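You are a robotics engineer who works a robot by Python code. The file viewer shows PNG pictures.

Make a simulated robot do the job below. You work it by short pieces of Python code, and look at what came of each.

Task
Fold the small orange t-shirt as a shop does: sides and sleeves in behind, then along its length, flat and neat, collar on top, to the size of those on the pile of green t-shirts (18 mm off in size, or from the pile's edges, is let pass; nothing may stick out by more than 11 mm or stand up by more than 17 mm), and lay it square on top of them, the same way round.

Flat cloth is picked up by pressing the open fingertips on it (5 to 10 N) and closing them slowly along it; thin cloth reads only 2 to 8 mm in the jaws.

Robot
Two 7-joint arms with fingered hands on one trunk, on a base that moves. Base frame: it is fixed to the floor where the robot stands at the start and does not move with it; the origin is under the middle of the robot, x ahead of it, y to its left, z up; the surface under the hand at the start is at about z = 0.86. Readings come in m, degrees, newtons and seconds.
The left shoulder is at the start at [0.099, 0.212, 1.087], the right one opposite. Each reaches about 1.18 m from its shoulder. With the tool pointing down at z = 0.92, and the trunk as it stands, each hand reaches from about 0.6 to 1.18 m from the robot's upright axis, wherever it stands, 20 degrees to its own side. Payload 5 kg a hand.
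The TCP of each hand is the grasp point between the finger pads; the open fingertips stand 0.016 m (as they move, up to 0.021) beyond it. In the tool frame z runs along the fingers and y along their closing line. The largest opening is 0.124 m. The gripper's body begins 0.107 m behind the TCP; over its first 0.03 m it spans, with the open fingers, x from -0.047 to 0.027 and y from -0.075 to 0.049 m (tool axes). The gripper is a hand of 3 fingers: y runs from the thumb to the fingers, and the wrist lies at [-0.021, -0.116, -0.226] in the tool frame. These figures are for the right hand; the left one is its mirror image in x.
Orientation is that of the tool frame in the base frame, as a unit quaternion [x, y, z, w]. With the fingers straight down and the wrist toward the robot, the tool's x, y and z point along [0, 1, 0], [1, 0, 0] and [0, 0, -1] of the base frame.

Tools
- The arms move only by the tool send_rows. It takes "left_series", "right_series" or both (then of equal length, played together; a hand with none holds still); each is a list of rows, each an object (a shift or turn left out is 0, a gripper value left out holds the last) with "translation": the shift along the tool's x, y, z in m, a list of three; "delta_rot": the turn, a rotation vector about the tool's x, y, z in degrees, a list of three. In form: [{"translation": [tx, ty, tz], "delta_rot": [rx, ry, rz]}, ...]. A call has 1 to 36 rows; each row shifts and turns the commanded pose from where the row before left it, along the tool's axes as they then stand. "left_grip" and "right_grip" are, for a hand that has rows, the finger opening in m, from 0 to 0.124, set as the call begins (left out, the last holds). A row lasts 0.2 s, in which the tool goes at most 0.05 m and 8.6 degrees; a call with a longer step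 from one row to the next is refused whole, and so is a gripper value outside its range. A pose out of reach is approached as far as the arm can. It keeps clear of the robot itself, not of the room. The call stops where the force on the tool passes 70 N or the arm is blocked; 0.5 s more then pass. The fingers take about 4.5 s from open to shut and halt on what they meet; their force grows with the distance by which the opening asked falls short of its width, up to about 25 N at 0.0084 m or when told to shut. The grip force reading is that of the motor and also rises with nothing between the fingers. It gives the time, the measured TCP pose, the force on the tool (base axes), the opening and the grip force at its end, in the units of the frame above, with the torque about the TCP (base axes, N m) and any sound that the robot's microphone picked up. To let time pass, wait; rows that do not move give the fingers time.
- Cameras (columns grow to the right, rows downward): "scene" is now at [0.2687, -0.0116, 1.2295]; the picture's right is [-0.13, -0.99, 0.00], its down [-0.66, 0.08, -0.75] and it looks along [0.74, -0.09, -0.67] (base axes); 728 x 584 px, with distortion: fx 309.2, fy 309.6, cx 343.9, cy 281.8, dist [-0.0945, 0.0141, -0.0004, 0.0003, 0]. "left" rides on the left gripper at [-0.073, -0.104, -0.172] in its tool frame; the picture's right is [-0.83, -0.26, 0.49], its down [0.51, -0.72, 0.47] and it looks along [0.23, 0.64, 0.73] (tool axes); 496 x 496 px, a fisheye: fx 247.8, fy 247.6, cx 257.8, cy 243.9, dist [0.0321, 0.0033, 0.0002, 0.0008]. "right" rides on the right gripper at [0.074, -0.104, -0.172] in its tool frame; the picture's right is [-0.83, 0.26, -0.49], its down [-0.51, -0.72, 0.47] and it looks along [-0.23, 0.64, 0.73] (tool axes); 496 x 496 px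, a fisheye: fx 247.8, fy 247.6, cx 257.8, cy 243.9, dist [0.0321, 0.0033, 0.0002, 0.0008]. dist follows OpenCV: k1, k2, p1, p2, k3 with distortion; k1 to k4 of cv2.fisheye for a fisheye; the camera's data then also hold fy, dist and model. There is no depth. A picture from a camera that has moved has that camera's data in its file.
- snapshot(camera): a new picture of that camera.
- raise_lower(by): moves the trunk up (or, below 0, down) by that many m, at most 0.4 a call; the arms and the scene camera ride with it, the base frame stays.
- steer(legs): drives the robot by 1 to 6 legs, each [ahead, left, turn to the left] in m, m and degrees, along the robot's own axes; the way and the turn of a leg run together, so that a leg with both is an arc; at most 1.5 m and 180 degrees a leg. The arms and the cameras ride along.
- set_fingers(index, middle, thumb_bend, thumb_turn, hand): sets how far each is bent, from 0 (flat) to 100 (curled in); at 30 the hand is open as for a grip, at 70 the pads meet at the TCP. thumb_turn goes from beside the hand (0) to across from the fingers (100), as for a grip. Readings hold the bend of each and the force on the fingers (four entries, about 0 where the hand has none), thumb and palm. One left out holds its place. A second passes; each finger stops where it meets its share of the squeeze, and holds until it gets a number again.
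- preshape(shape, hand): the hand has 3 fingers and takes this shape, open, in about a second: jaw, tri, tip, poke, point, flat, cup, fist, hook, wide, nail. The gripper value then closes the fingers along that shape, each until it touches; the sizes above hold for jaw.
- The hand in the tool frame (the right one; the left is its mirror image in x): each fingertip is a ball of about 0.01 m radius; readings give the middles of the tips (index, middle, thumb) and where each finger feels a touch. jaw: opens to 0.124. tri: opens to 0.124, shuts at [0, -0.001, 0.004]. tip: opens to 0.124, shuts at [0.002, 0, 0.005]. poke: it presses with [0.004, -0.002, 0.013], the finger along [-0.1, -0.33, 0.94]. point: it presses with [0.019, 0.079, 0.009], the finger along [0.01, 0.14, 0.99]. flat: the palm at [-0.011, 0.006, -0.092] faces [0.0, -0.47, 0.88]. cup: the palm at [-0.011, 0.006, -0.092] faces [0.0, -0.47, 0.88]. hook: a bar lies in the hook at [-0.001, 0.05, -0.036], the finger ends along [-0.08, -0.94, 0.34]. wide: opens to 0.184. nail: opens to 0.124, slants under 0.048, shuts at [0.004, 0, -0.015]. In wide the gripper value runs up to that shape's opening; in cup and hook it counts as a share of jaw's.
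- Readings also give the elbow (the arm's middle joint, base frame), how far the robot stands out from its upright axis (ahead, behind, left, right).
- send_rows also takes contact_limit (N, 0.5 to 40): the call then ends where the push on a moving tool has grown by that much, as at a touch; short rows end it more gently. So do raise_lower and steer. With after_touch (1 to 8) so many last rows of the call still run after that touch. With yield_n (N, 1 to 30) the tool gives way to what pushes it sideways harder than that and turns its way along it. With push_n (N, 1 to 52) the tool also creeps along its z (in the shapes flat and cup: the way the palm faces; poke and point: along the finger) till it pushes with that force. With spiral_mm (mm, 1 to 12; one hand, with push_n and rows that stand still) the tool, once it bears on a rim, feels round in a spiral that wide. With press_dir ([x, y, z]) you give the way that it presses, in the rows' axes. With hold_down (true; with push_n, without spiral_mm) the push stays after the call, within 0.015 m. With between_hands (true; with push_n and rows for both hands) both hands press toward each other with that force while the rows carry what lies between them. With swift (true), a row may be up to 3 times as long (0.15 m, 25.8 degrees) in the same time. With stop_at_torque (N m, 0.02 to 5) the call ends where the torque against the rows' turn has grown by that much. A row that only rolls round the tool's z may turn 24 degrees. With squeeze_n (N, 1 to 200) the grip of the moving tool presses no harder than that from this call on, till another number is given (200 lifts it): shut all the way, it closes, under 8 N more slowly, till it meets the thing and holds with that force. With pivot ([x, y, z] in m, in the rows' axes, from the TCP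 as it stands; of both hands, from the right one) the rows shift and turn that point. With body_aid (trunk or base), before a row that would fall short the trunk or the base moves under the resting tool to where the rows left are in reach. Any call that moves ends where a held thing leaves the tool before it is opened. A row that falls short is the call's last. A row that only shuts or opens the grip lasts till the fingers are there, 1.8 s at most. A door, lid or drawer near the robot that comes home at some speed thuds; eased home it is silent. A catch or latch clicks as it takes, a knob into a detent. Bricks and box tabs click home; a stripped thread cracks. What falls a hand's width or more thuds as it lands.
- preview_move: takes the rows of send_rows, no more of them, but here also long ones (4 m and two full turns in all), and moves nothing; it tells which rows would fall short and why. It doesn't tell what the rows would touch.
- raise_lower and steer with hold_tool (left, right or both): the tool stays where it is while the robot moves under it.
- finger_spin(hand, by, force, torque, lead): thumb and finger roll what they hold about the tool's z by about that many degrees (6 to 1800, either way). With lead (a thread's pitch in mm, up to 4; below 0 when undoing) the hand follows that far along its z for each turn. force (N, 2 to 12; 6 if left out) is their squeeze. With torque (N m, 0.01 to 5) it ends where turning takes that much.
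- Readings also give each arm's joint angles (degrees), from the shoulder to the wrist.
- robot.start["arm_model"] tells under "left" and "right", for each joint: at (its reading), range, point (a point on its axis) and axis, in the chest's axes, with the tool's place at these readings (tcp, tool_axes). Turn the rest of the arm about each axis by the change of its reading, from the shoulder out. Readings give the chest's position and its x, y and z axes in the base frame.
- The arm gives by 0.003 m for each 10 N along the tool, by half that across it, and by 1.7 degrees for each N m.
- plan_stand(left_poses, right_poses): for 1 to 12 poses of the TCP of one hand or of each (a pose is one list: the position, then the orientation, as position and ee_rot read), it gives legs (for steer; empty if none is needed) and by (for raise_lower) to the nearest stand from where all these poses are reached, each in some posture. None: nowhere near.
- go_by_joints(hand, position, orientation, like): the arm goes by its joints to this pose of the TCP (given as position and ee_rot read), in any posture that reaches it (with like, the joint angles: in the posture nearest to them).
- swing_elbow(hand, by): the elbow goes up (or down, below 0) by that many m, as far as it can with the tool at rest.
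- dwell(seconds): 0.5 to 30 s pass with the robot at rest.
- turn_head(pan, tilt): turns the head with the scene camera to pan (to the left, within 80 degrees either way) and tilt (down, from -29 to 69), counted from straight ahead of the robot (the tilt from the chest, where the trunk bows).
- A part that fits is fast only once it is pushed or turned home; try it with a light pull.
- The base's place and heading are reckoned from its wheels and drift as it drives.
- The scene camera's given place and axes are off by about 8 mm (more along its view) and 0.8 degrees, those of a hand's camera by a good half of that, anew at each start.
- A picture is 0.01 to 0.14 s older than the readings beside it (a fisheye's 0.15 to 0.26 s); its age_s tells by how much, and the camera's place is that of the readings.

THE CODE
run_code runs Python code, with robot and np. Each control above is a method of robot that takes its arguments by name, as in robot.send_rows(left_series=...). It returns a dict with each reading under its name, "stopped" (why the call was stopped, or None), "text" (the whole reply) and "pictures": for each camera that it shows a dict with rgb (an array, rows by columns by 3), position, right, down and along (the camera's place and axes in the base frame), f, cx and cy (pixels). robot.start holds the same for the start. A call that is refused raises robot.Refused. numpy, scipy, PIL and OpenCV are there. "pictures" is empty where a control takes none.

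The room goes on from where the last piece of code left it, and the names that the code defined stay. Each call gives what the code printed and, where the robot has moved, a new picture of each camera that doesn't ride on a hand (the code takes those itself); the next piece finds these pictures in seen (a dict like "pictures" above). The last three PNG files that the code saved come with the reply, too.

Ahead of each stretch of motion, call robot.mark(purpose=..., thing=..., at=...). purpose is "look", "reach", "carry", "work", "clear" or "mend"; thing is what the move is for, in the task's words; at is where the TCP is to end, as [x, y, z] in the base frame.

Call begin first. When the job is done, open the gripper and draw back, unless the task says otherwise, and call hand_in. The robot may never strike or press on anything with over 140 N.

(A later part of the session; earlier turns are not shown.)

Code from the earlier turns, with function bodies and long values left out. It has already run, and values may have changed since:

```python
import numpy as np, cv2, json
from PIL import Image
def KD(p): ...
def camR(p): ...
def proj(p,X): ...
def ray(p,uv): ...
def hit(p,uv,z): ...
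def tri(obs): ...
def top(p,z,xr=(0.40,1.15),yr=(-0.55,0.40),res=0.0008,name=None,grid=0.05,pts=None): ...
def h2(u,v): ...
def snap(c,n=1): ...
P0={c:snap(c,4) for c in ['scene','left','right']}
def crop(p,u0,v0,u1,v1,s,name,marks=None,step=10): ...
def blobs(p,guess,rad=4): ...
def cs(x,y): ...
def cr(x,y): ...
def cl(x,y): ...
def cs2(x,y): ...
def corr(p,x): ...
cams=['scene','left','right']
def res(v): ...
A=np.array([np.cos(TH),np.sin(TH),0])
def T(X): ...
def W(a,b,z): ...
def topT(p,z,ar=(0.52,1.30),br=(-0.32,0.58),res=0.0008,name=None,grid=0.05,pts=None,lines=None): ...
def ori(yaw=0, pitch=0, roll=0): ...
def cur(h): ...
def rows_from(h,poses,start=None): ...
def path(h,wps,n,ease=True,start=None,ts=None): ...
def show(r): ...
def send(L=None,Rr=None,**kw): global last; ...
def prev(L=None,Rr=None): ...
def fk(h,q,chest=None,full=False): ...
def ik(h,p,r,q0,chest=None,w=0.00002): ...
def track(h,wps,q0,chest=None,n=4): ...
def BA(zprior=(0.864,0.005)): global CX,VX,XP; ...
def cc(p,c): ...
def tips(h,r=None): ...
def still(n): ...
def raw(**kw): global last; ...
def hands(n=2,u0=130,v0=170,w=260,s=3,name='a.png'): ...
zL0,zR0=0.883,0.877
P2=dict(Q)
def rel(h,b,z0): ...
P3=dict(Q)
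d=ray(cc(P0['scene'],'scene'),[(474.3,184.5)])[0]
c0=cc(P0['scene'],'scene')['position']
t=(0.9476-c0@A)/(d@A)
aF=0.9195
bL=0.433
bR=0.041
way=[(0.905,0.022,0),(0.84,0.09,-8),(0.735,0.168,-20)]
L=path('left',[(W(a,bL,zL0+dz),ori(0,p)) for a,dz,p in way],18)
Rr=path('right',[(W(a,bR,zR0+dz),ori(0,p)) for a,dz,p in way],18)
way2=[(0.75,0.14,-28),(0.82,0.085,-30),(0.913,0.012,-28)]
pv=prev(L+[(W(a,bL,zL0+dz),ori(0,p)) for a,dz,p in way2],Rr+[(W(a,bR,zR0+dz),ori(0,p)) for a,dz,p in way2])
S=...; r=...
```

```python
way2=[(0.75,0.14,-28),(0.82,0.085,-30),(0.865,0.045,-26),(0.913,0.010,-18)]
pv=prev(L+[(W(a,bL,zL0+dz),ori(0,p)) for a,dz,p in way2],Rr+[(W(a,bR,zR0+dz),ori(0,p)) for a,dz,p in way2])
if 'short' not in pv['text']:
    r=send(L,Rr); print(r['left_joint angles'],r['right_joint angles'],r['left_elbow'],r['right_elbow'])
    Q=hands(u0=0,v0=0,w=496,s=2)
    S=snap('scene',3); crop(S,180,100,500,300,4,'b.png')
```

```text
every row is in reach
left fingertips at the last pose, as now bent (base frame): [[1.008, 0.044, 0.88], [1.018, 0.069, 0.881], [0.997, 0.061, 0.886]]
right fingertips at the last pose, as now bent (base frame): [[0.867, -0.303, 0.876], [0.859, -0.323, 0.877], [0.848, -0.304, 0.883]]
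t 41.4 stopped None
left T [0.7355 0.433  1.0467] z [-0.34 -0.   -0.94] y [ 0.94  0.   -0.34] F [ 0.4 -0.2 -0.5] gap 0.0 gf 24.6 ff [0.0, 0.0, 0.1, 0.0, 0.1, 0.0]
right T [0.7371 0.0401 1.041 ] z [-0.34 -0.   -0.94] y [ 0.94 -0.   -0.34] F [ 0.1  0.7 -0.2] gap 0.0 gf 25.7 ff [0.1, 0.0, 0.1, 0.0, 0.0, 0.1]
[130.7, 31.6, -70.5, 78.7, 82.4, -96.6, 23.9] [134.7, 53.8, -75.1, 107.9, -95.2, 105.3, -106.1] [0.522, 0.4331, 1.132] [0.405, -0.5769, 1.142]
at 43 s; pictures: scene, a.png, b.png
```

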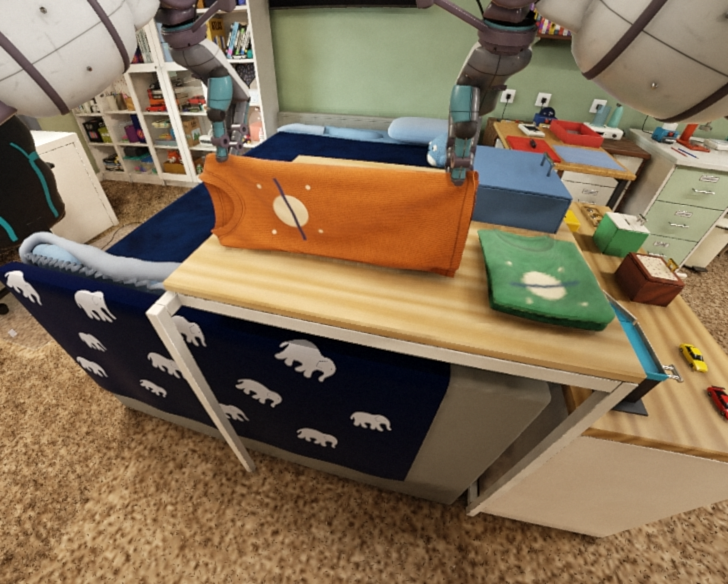

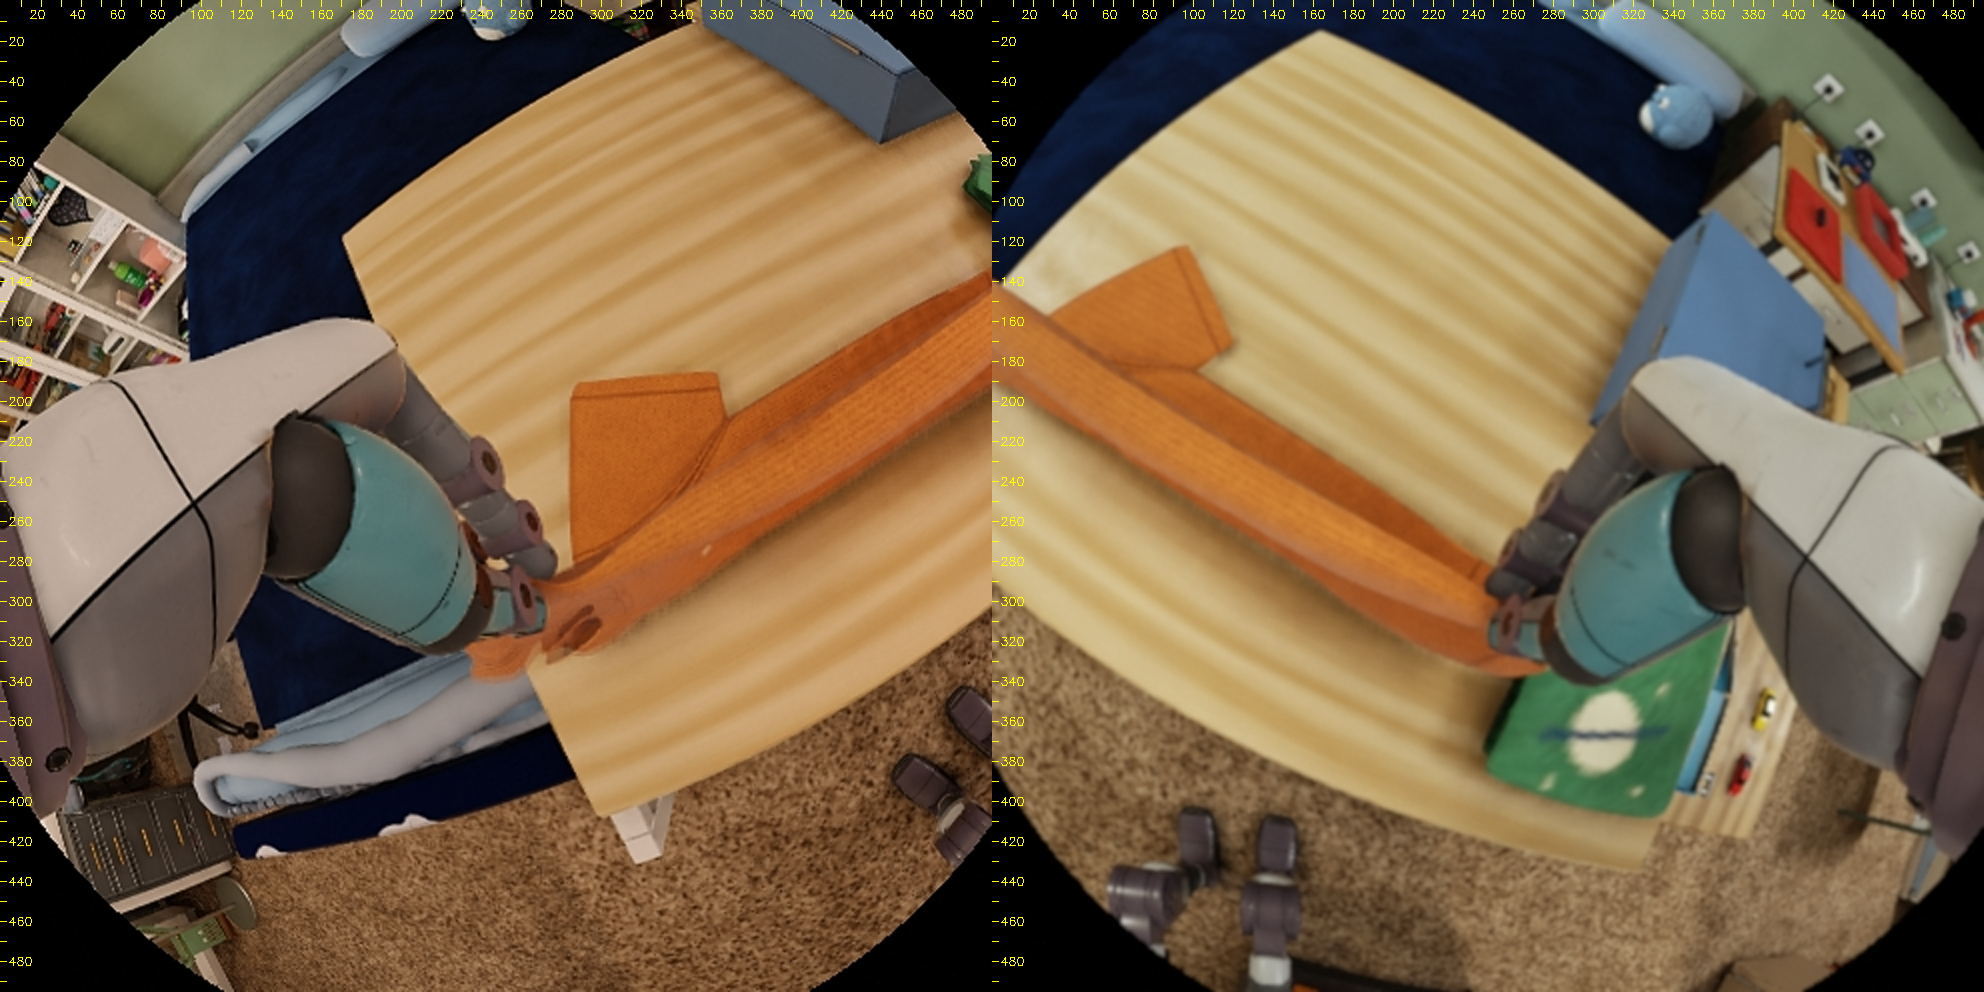

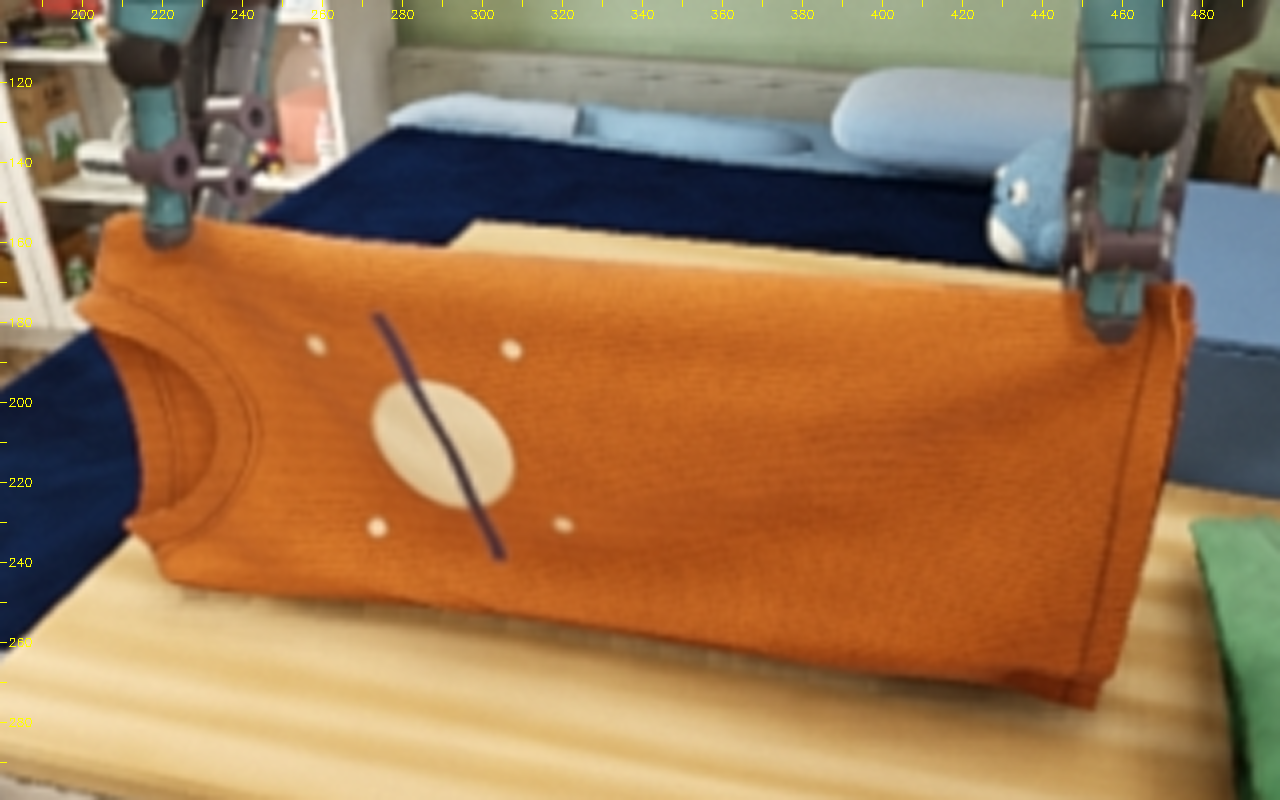

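```python
P4=dict(Q); P4['scene']=S; C={c:cc(P4[c],c) for c in cams}
for k,o in {'tip':[('left',h2(573,384)),('right',h2(1186-992,245))],'low':[('left',h2(716,372)),('right',h2(1233-992,347))],'pit':[('left',h2(727,420)),('right',h2(1198-992,371))]}.items():
    X,e=tri([(C[c],uv) for c,uv in o]); print(k,T(X).round(4),e)
print(T(C['left']['position']),T(C['right']['position']))
print('bottom',T(hit(C['scene'],[(222,244.5),(300,252),(380,262),(453,276)],0.869)).round(3))
Image.fromarray(np.hstack([crop(P4['left'],250,130,496,345,4,None),crop(P4['right'],0,115,246,330,4,None)])).save('a.png')
```

```text
tip [0.887  0.3751 0.8661] [array([0.4, 0.6]), array([ 0.3, -0.6])]
low [0.8308 0.2731 0.8646] [array([0.5, 0.8]), array([ 0.5, -0.8])]
pit [0.7973 0.2868 0.8594] [array([-0.3, -0.5]), array([-0.3,  0.5])]
[0.69656678 0.36415841 1.23268061] [0.70189495 0.1159152  1.24317323]
bottom [[0.697 0.466 0.869]
 [0.712 0.298 0.869]
 [0.721 0.14  0.869]
 [0.715 0.004 0.869]]
at 43 s; pictures: a.png
```

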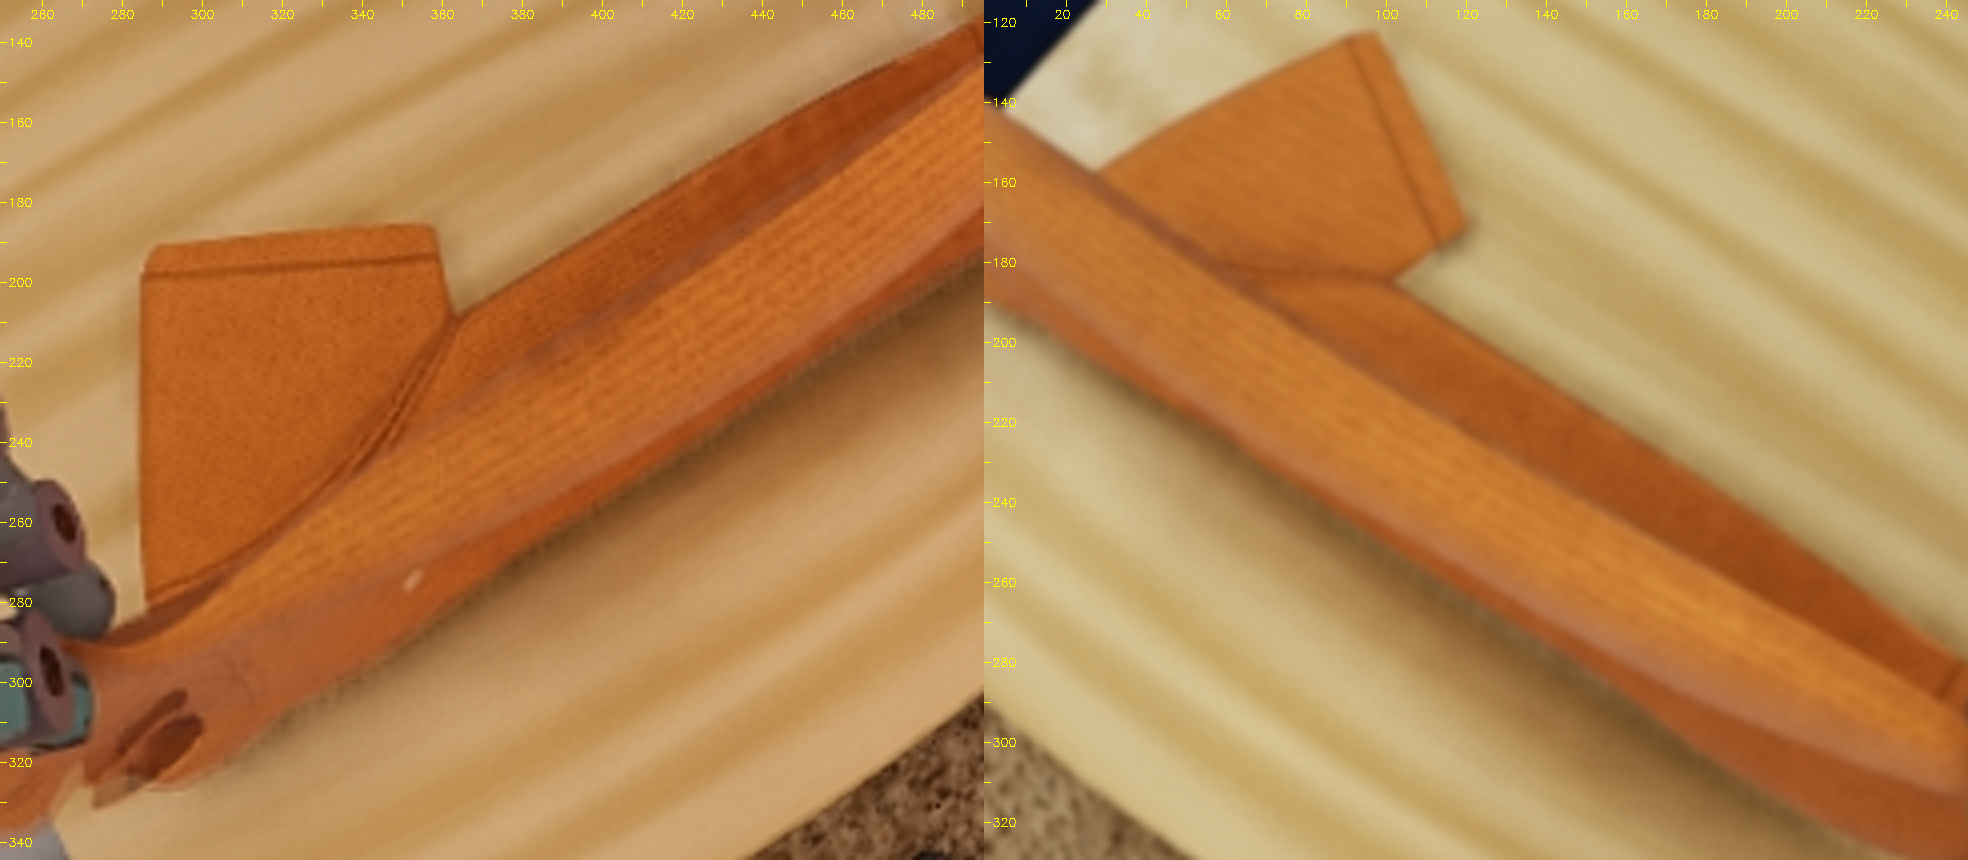

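```python
robot.mark(purpose='work',thing='orange t-shirt, fold the far side and sleeve under',at=W(0.910,bL,zL0+0.01).tolist())
way2=[(0.742,0.147,-24),(0.772,0.122,-29),(0.808,0.086,-31),(0.845,0.050,-30),(0.88,0.026,-25),(0.909,0.010,-18)]
L=path('left',[(W(a,bL,zL0+dz),ori(0,p)) for a,dz,p in way2],24); Rr=path('right',[(W(a,bR,zR0+dz),ori(0,p)) for a,dz,p in way2],24)
pv=prev(L,Rr)
if 'short' not in pv['text']:
    r=send(L,Rr); print(r['left_joint angles'],r['right_joint angles'])
    Q=hands(u0=0,v0=0,w=496,s=2)
    S=snap('scene',3); topT(cc(S,'scene'),0.874,(0.65,1.05),(-0.05,0.55),0.0005,name='b.png')
```

```text
every row is in reach
left fingertips at the last pose, as now bent (base frame): [[1.003, 0.046, 0.884], [1.014, 0.07, 0.885], [0.994, 0.062, 0.89]]
right fingertips at the last pose, as now bent (base frame): [[0.862, -0.299, 0.88], [0.854, -0.318, 0.881], [0.843, -0.3, 0.887]]
t 47.9 stopped None
left T [0.9089 0.4327 0.8918] z [-0.31  0.   -0.95] y [ 0.95  0.   -0.31] F [-0.3 -0.7  0. ] gap 0.0 gf 24.9 ff [0.0, 0.0, 0.0, 0.0, 0.0, 0.0]
right T [0.9083 0.0427 0.8857] z [-0.31 -0.   -0.95] y [ 0.95  0.01 -0.31] F [-0.2  0.7 -0.2] gap 0.0 gf 25.0 ff [0.0, 0.0, 0.0, 0.0, 0.0, 0.0]
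[124.1, 11.0, -74.1, 40.7, 74.7, -80.0, 6.2] [123.3, 48.5, -80.4, 86.1, -108.3, 87.4, -121.6]
at 48 s; pictures: scene, a.png, b.png
```

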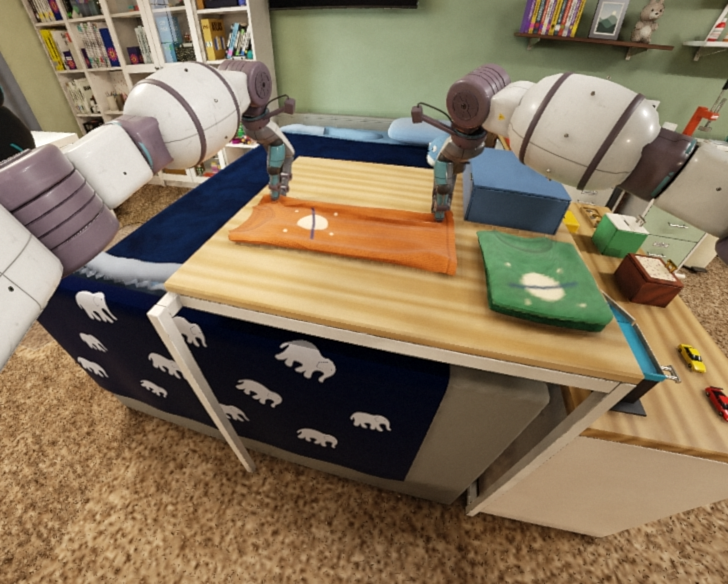

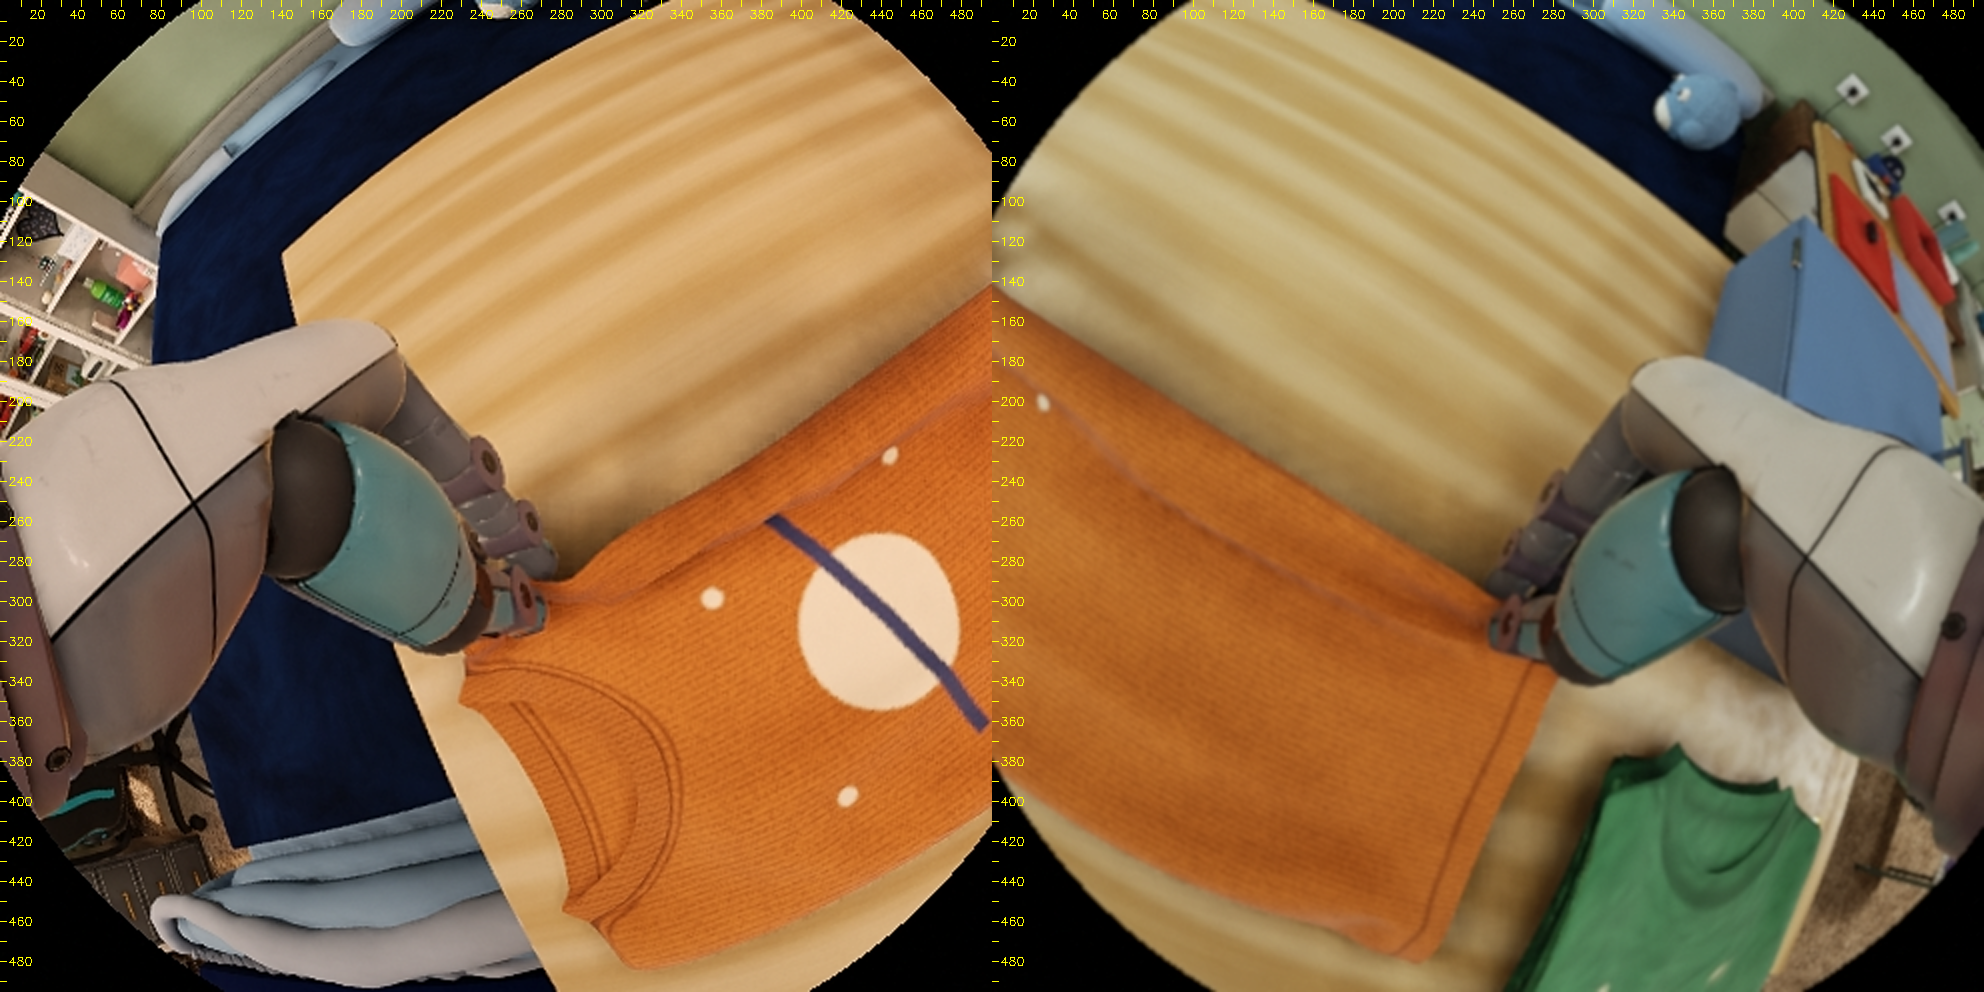

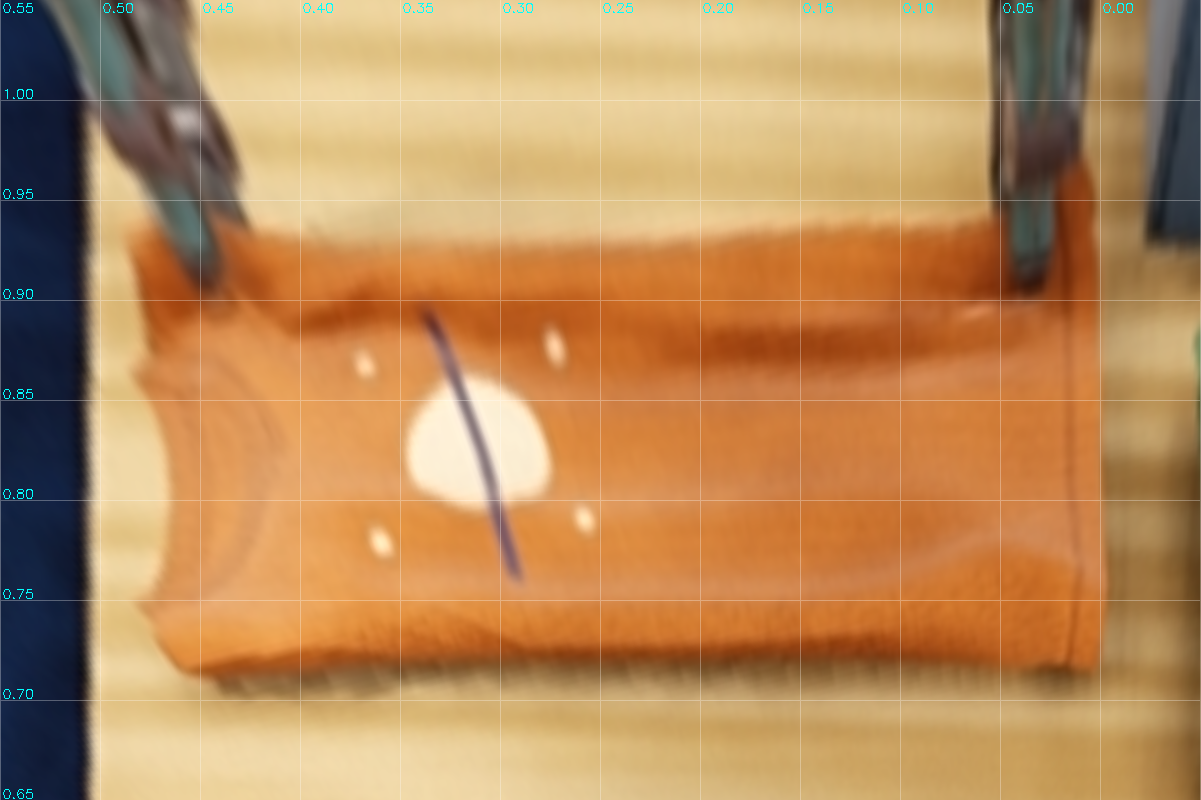

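```python
P5=dict(Q); P5['scene']=S; C={c:cc(P5[c],c) for c in cams}
i1=topT(C['left'],0.876,(0.68,0.98),(0.15,0.53),0.0005,grid=0.02); i2=topT(C['right'],0.876,(0.68,0.98),(-0.04,0.34),0.0005,grid=0.02)
Image.fromarray(np.hstack([i1,i2])).save('b.png')
print(T(C['left']['position']),T(C['right']['position']))
dl=blobs(P5['left'],[h2(848,796),h2(712,598),h2(890,455)],9)
ds=blobs(P5['scene'],proj(C['scene'],hit(C['left'],dl,0.878)),4)
for i in range(3):
    X,e=tri([(C['left'],dl[i]),(C['scene'],ds[i])]); print(i+1,T(X).round(4),e)
```

```text
[0.86219007 0.36328601 1.07697027] [0.86465824 0.11640487 1.08767395]
1 [0.7678 0.3531 0.8814] [array([-0.6,  0.7]), array([0.3, 0. ])]
2 [0.8636 0.3654 0.8765] [array([-0.3,  0.4]), array([ 0.2, -0. ])]
3 [0.8738 0.2718 0.8753] [array([-0.1,  0.1]), array([ 0.1, -0. ])]
at 48 s; pictures: b.png
```

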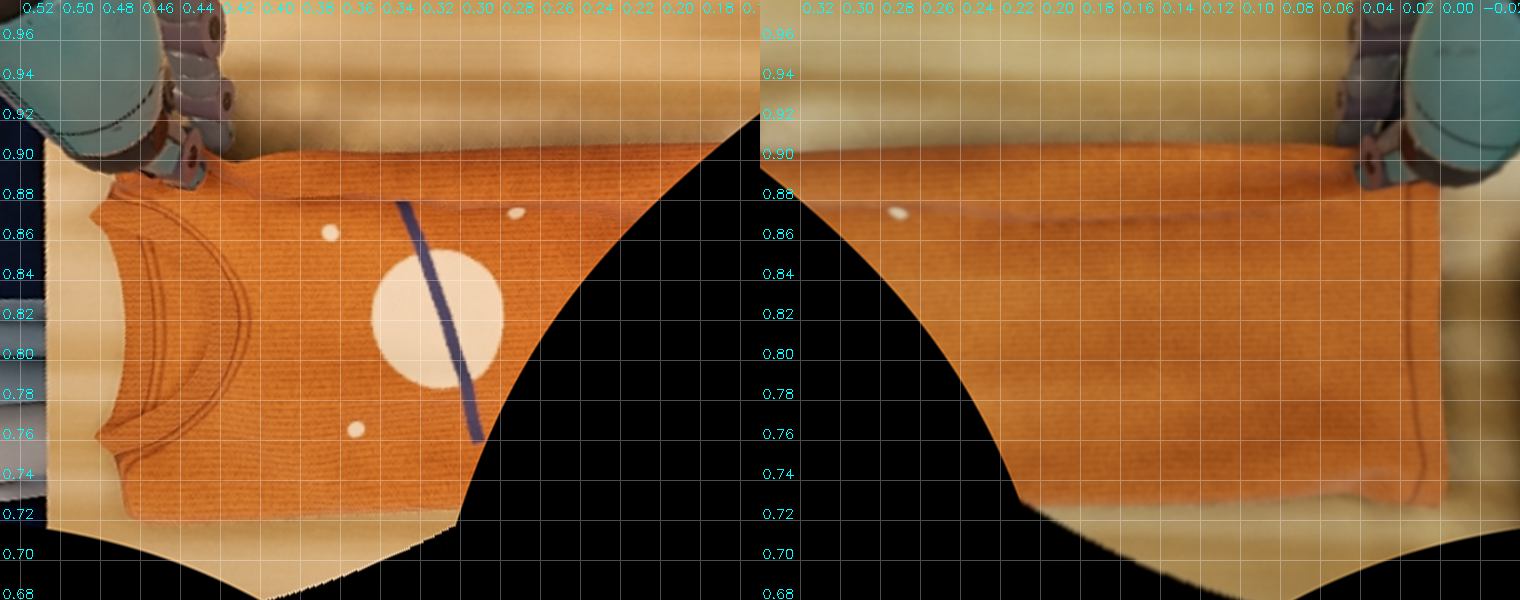

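```python
robot.mark(purpose='clear',thing='orange t-shirt, far fold',at=W(0.88,bL,zL0+0.11).tolist())
def rel(h,b,z0,end):
    c=cur(h)
    return [c]*2+path(h,[(W(0.913,b,z0+0.013),ori(0,-15)),(W(0.919,b,z0+0.03),ori(0,-10)),(W(0.91,b,z0+0.07),ori(0,-4)),end],14,ts=[0.3,0.55,0.78,1.0],ease=False)
r=send(rel('left',0.433,zL0,(W(0.87,0.425,zL0+0.115),ori(8,0))),rel('right',0.042,zR0,(W(0.89,0.05,zR0+0.13),ori(0,0))),left_grip=0.05,right_grip=0.05)
Q=hands(n=3,u0=0,v0=0,w=496,s=2)
S=snap('scene',3); P6=dict(Q); P6['scene']=S; C={c:cc(P6[c],c) for c in cams}
i1=topT(C['left'],0.876,(0.68,0.98),(0.15,0.53),0.0005,grid=0.02); i2=topT(C['right'],0.876,(0.68,0.98),(-0.04,0.34),0.0005,grid=0.02)
Image.fromarray(np.hstack([i1,i2])).save('b.png')
crop(S,220,185,470,285,6,'c.png')
print(r['left_joint angles'],r['right_joint angles'])
```

```text
t 52.6 stopped None
left T [0.8695 0.4259 0.9982] z [ 0.  0. -1.] y [0.99 0.14 0.  ] F [-0.2  0.5 -0.5] gap 0.0506 gf 0.0 ff [0.1, 0.0, 0.0, 0.1, 0.0, 0.0]
right T [0.8904 0.0489 1.0075] z [-0. -0. -1.] y [ 1. -0. -0.] F [0.5 0.3 0.2] gap 0.0502 gf 0.0 ff [0.0, 0.0, 0.0, 0.1, 0.0, 0.1]
[127.4, 27.1, -74.0, 74.1, 66.7, -74.6, 32.2] [132.8, 51.9, -80.8, 99.7, -118.1, 89.9, -112.9]
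at 53 s; pictures: scene, a.png, b.png, c.png
```

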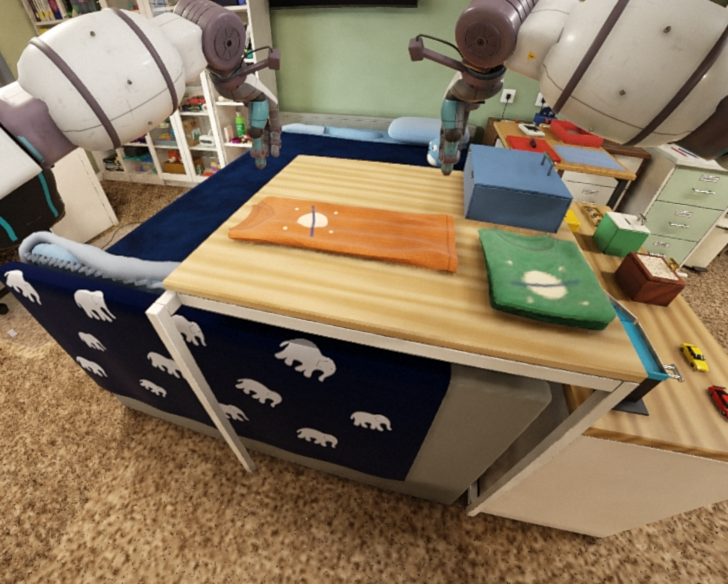

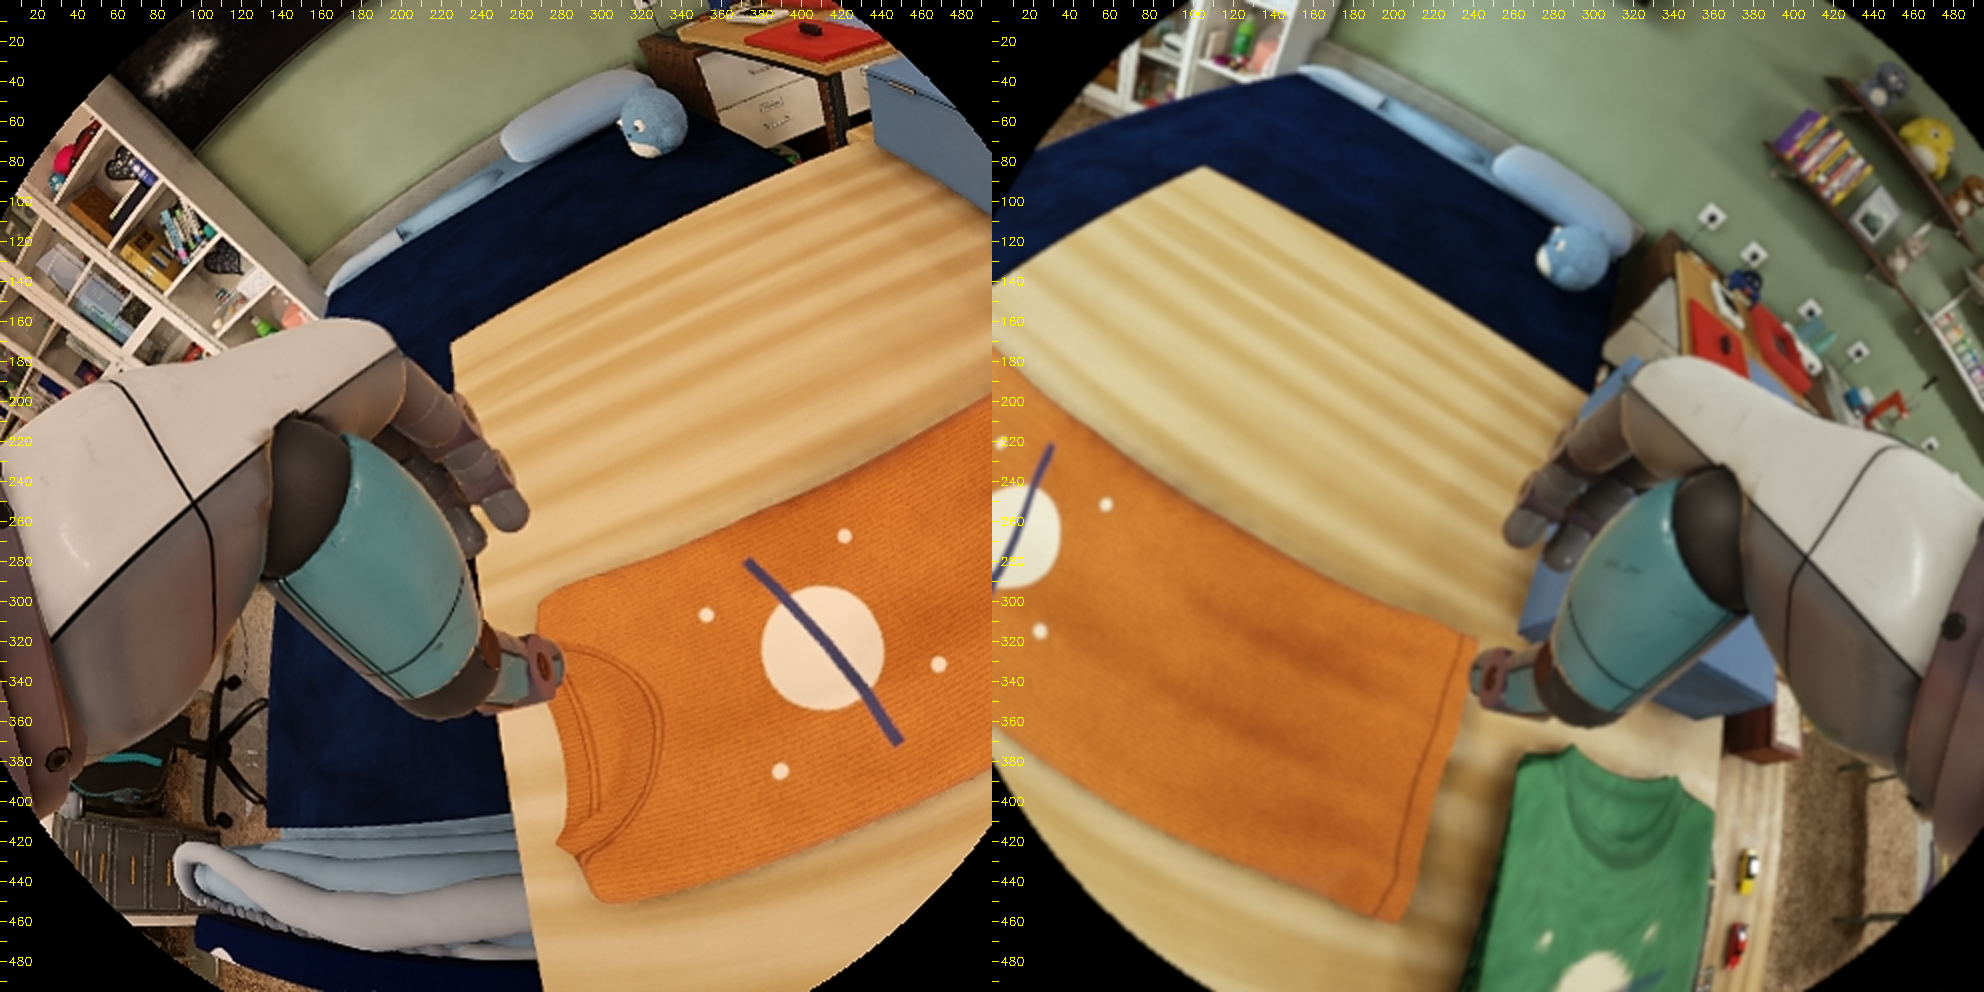

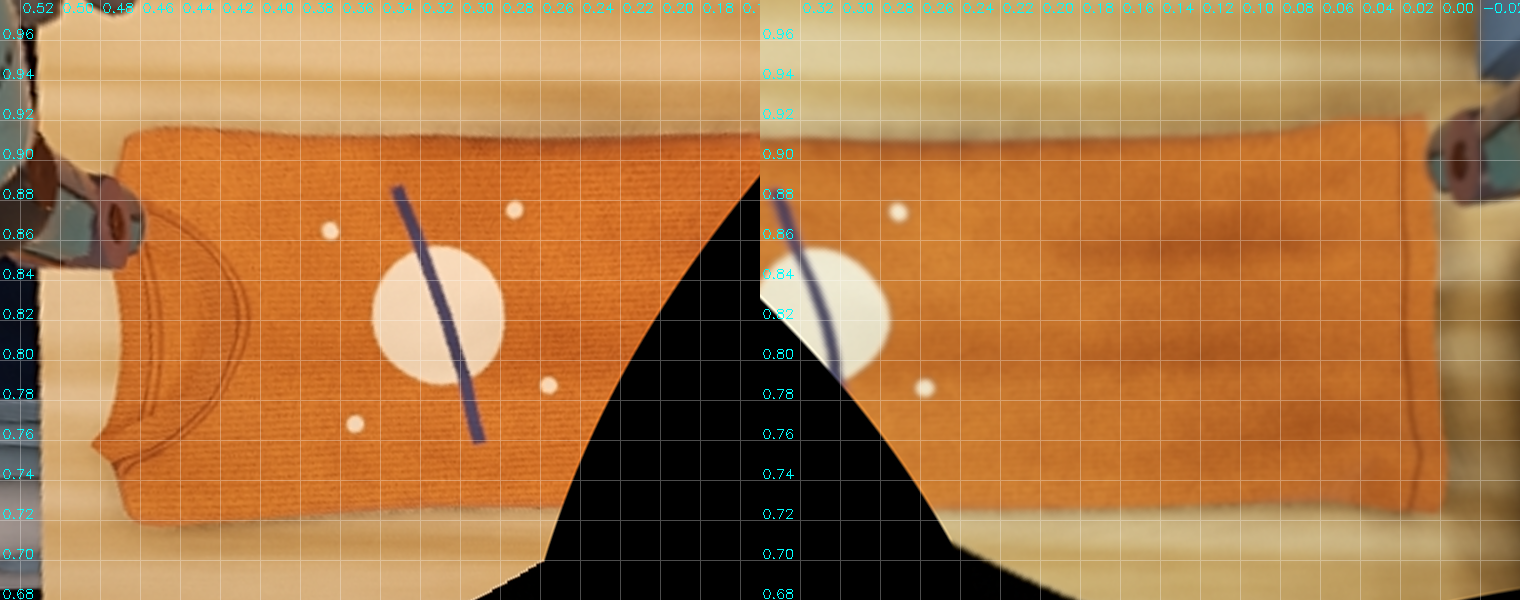

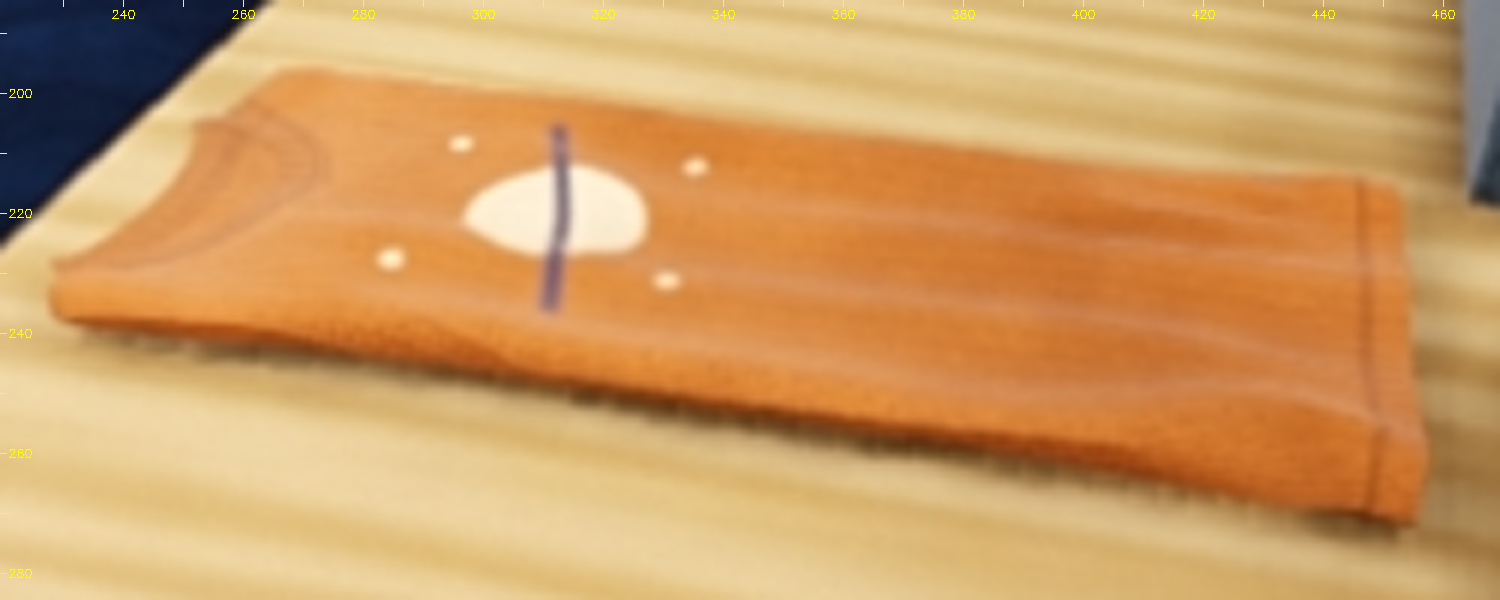

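```python
views=[cc(P0['right'],'right'),cc(P3['right'],'right'),cc(P4['right'],'right'),cc(P6['right'],'right'),cc(P2['right'],'right'),cc(P6['scene'],'scene')]
for v in views: print(T(v['position']).round(3))
ims=[topT(v,0.895,(0.60,0.90),(-0.27,-0.01),0.0005,grid=0.02) for v in views]
Image.fromarray(np.vstack([np.hstack(ims[:3]),np.hstack(ims[3:])])).save('a.png')
```

```text
[ 5.680e-01 -1.000e-03  1.291e+00]
[0.695 0.108 1.131]
[0.702 0.116 1.243]
[0.787 0.125 1.186]
[0.869 0.107 1.245]
[0.253 0.087 1.223]
at 53 s; pictures: a.png
```

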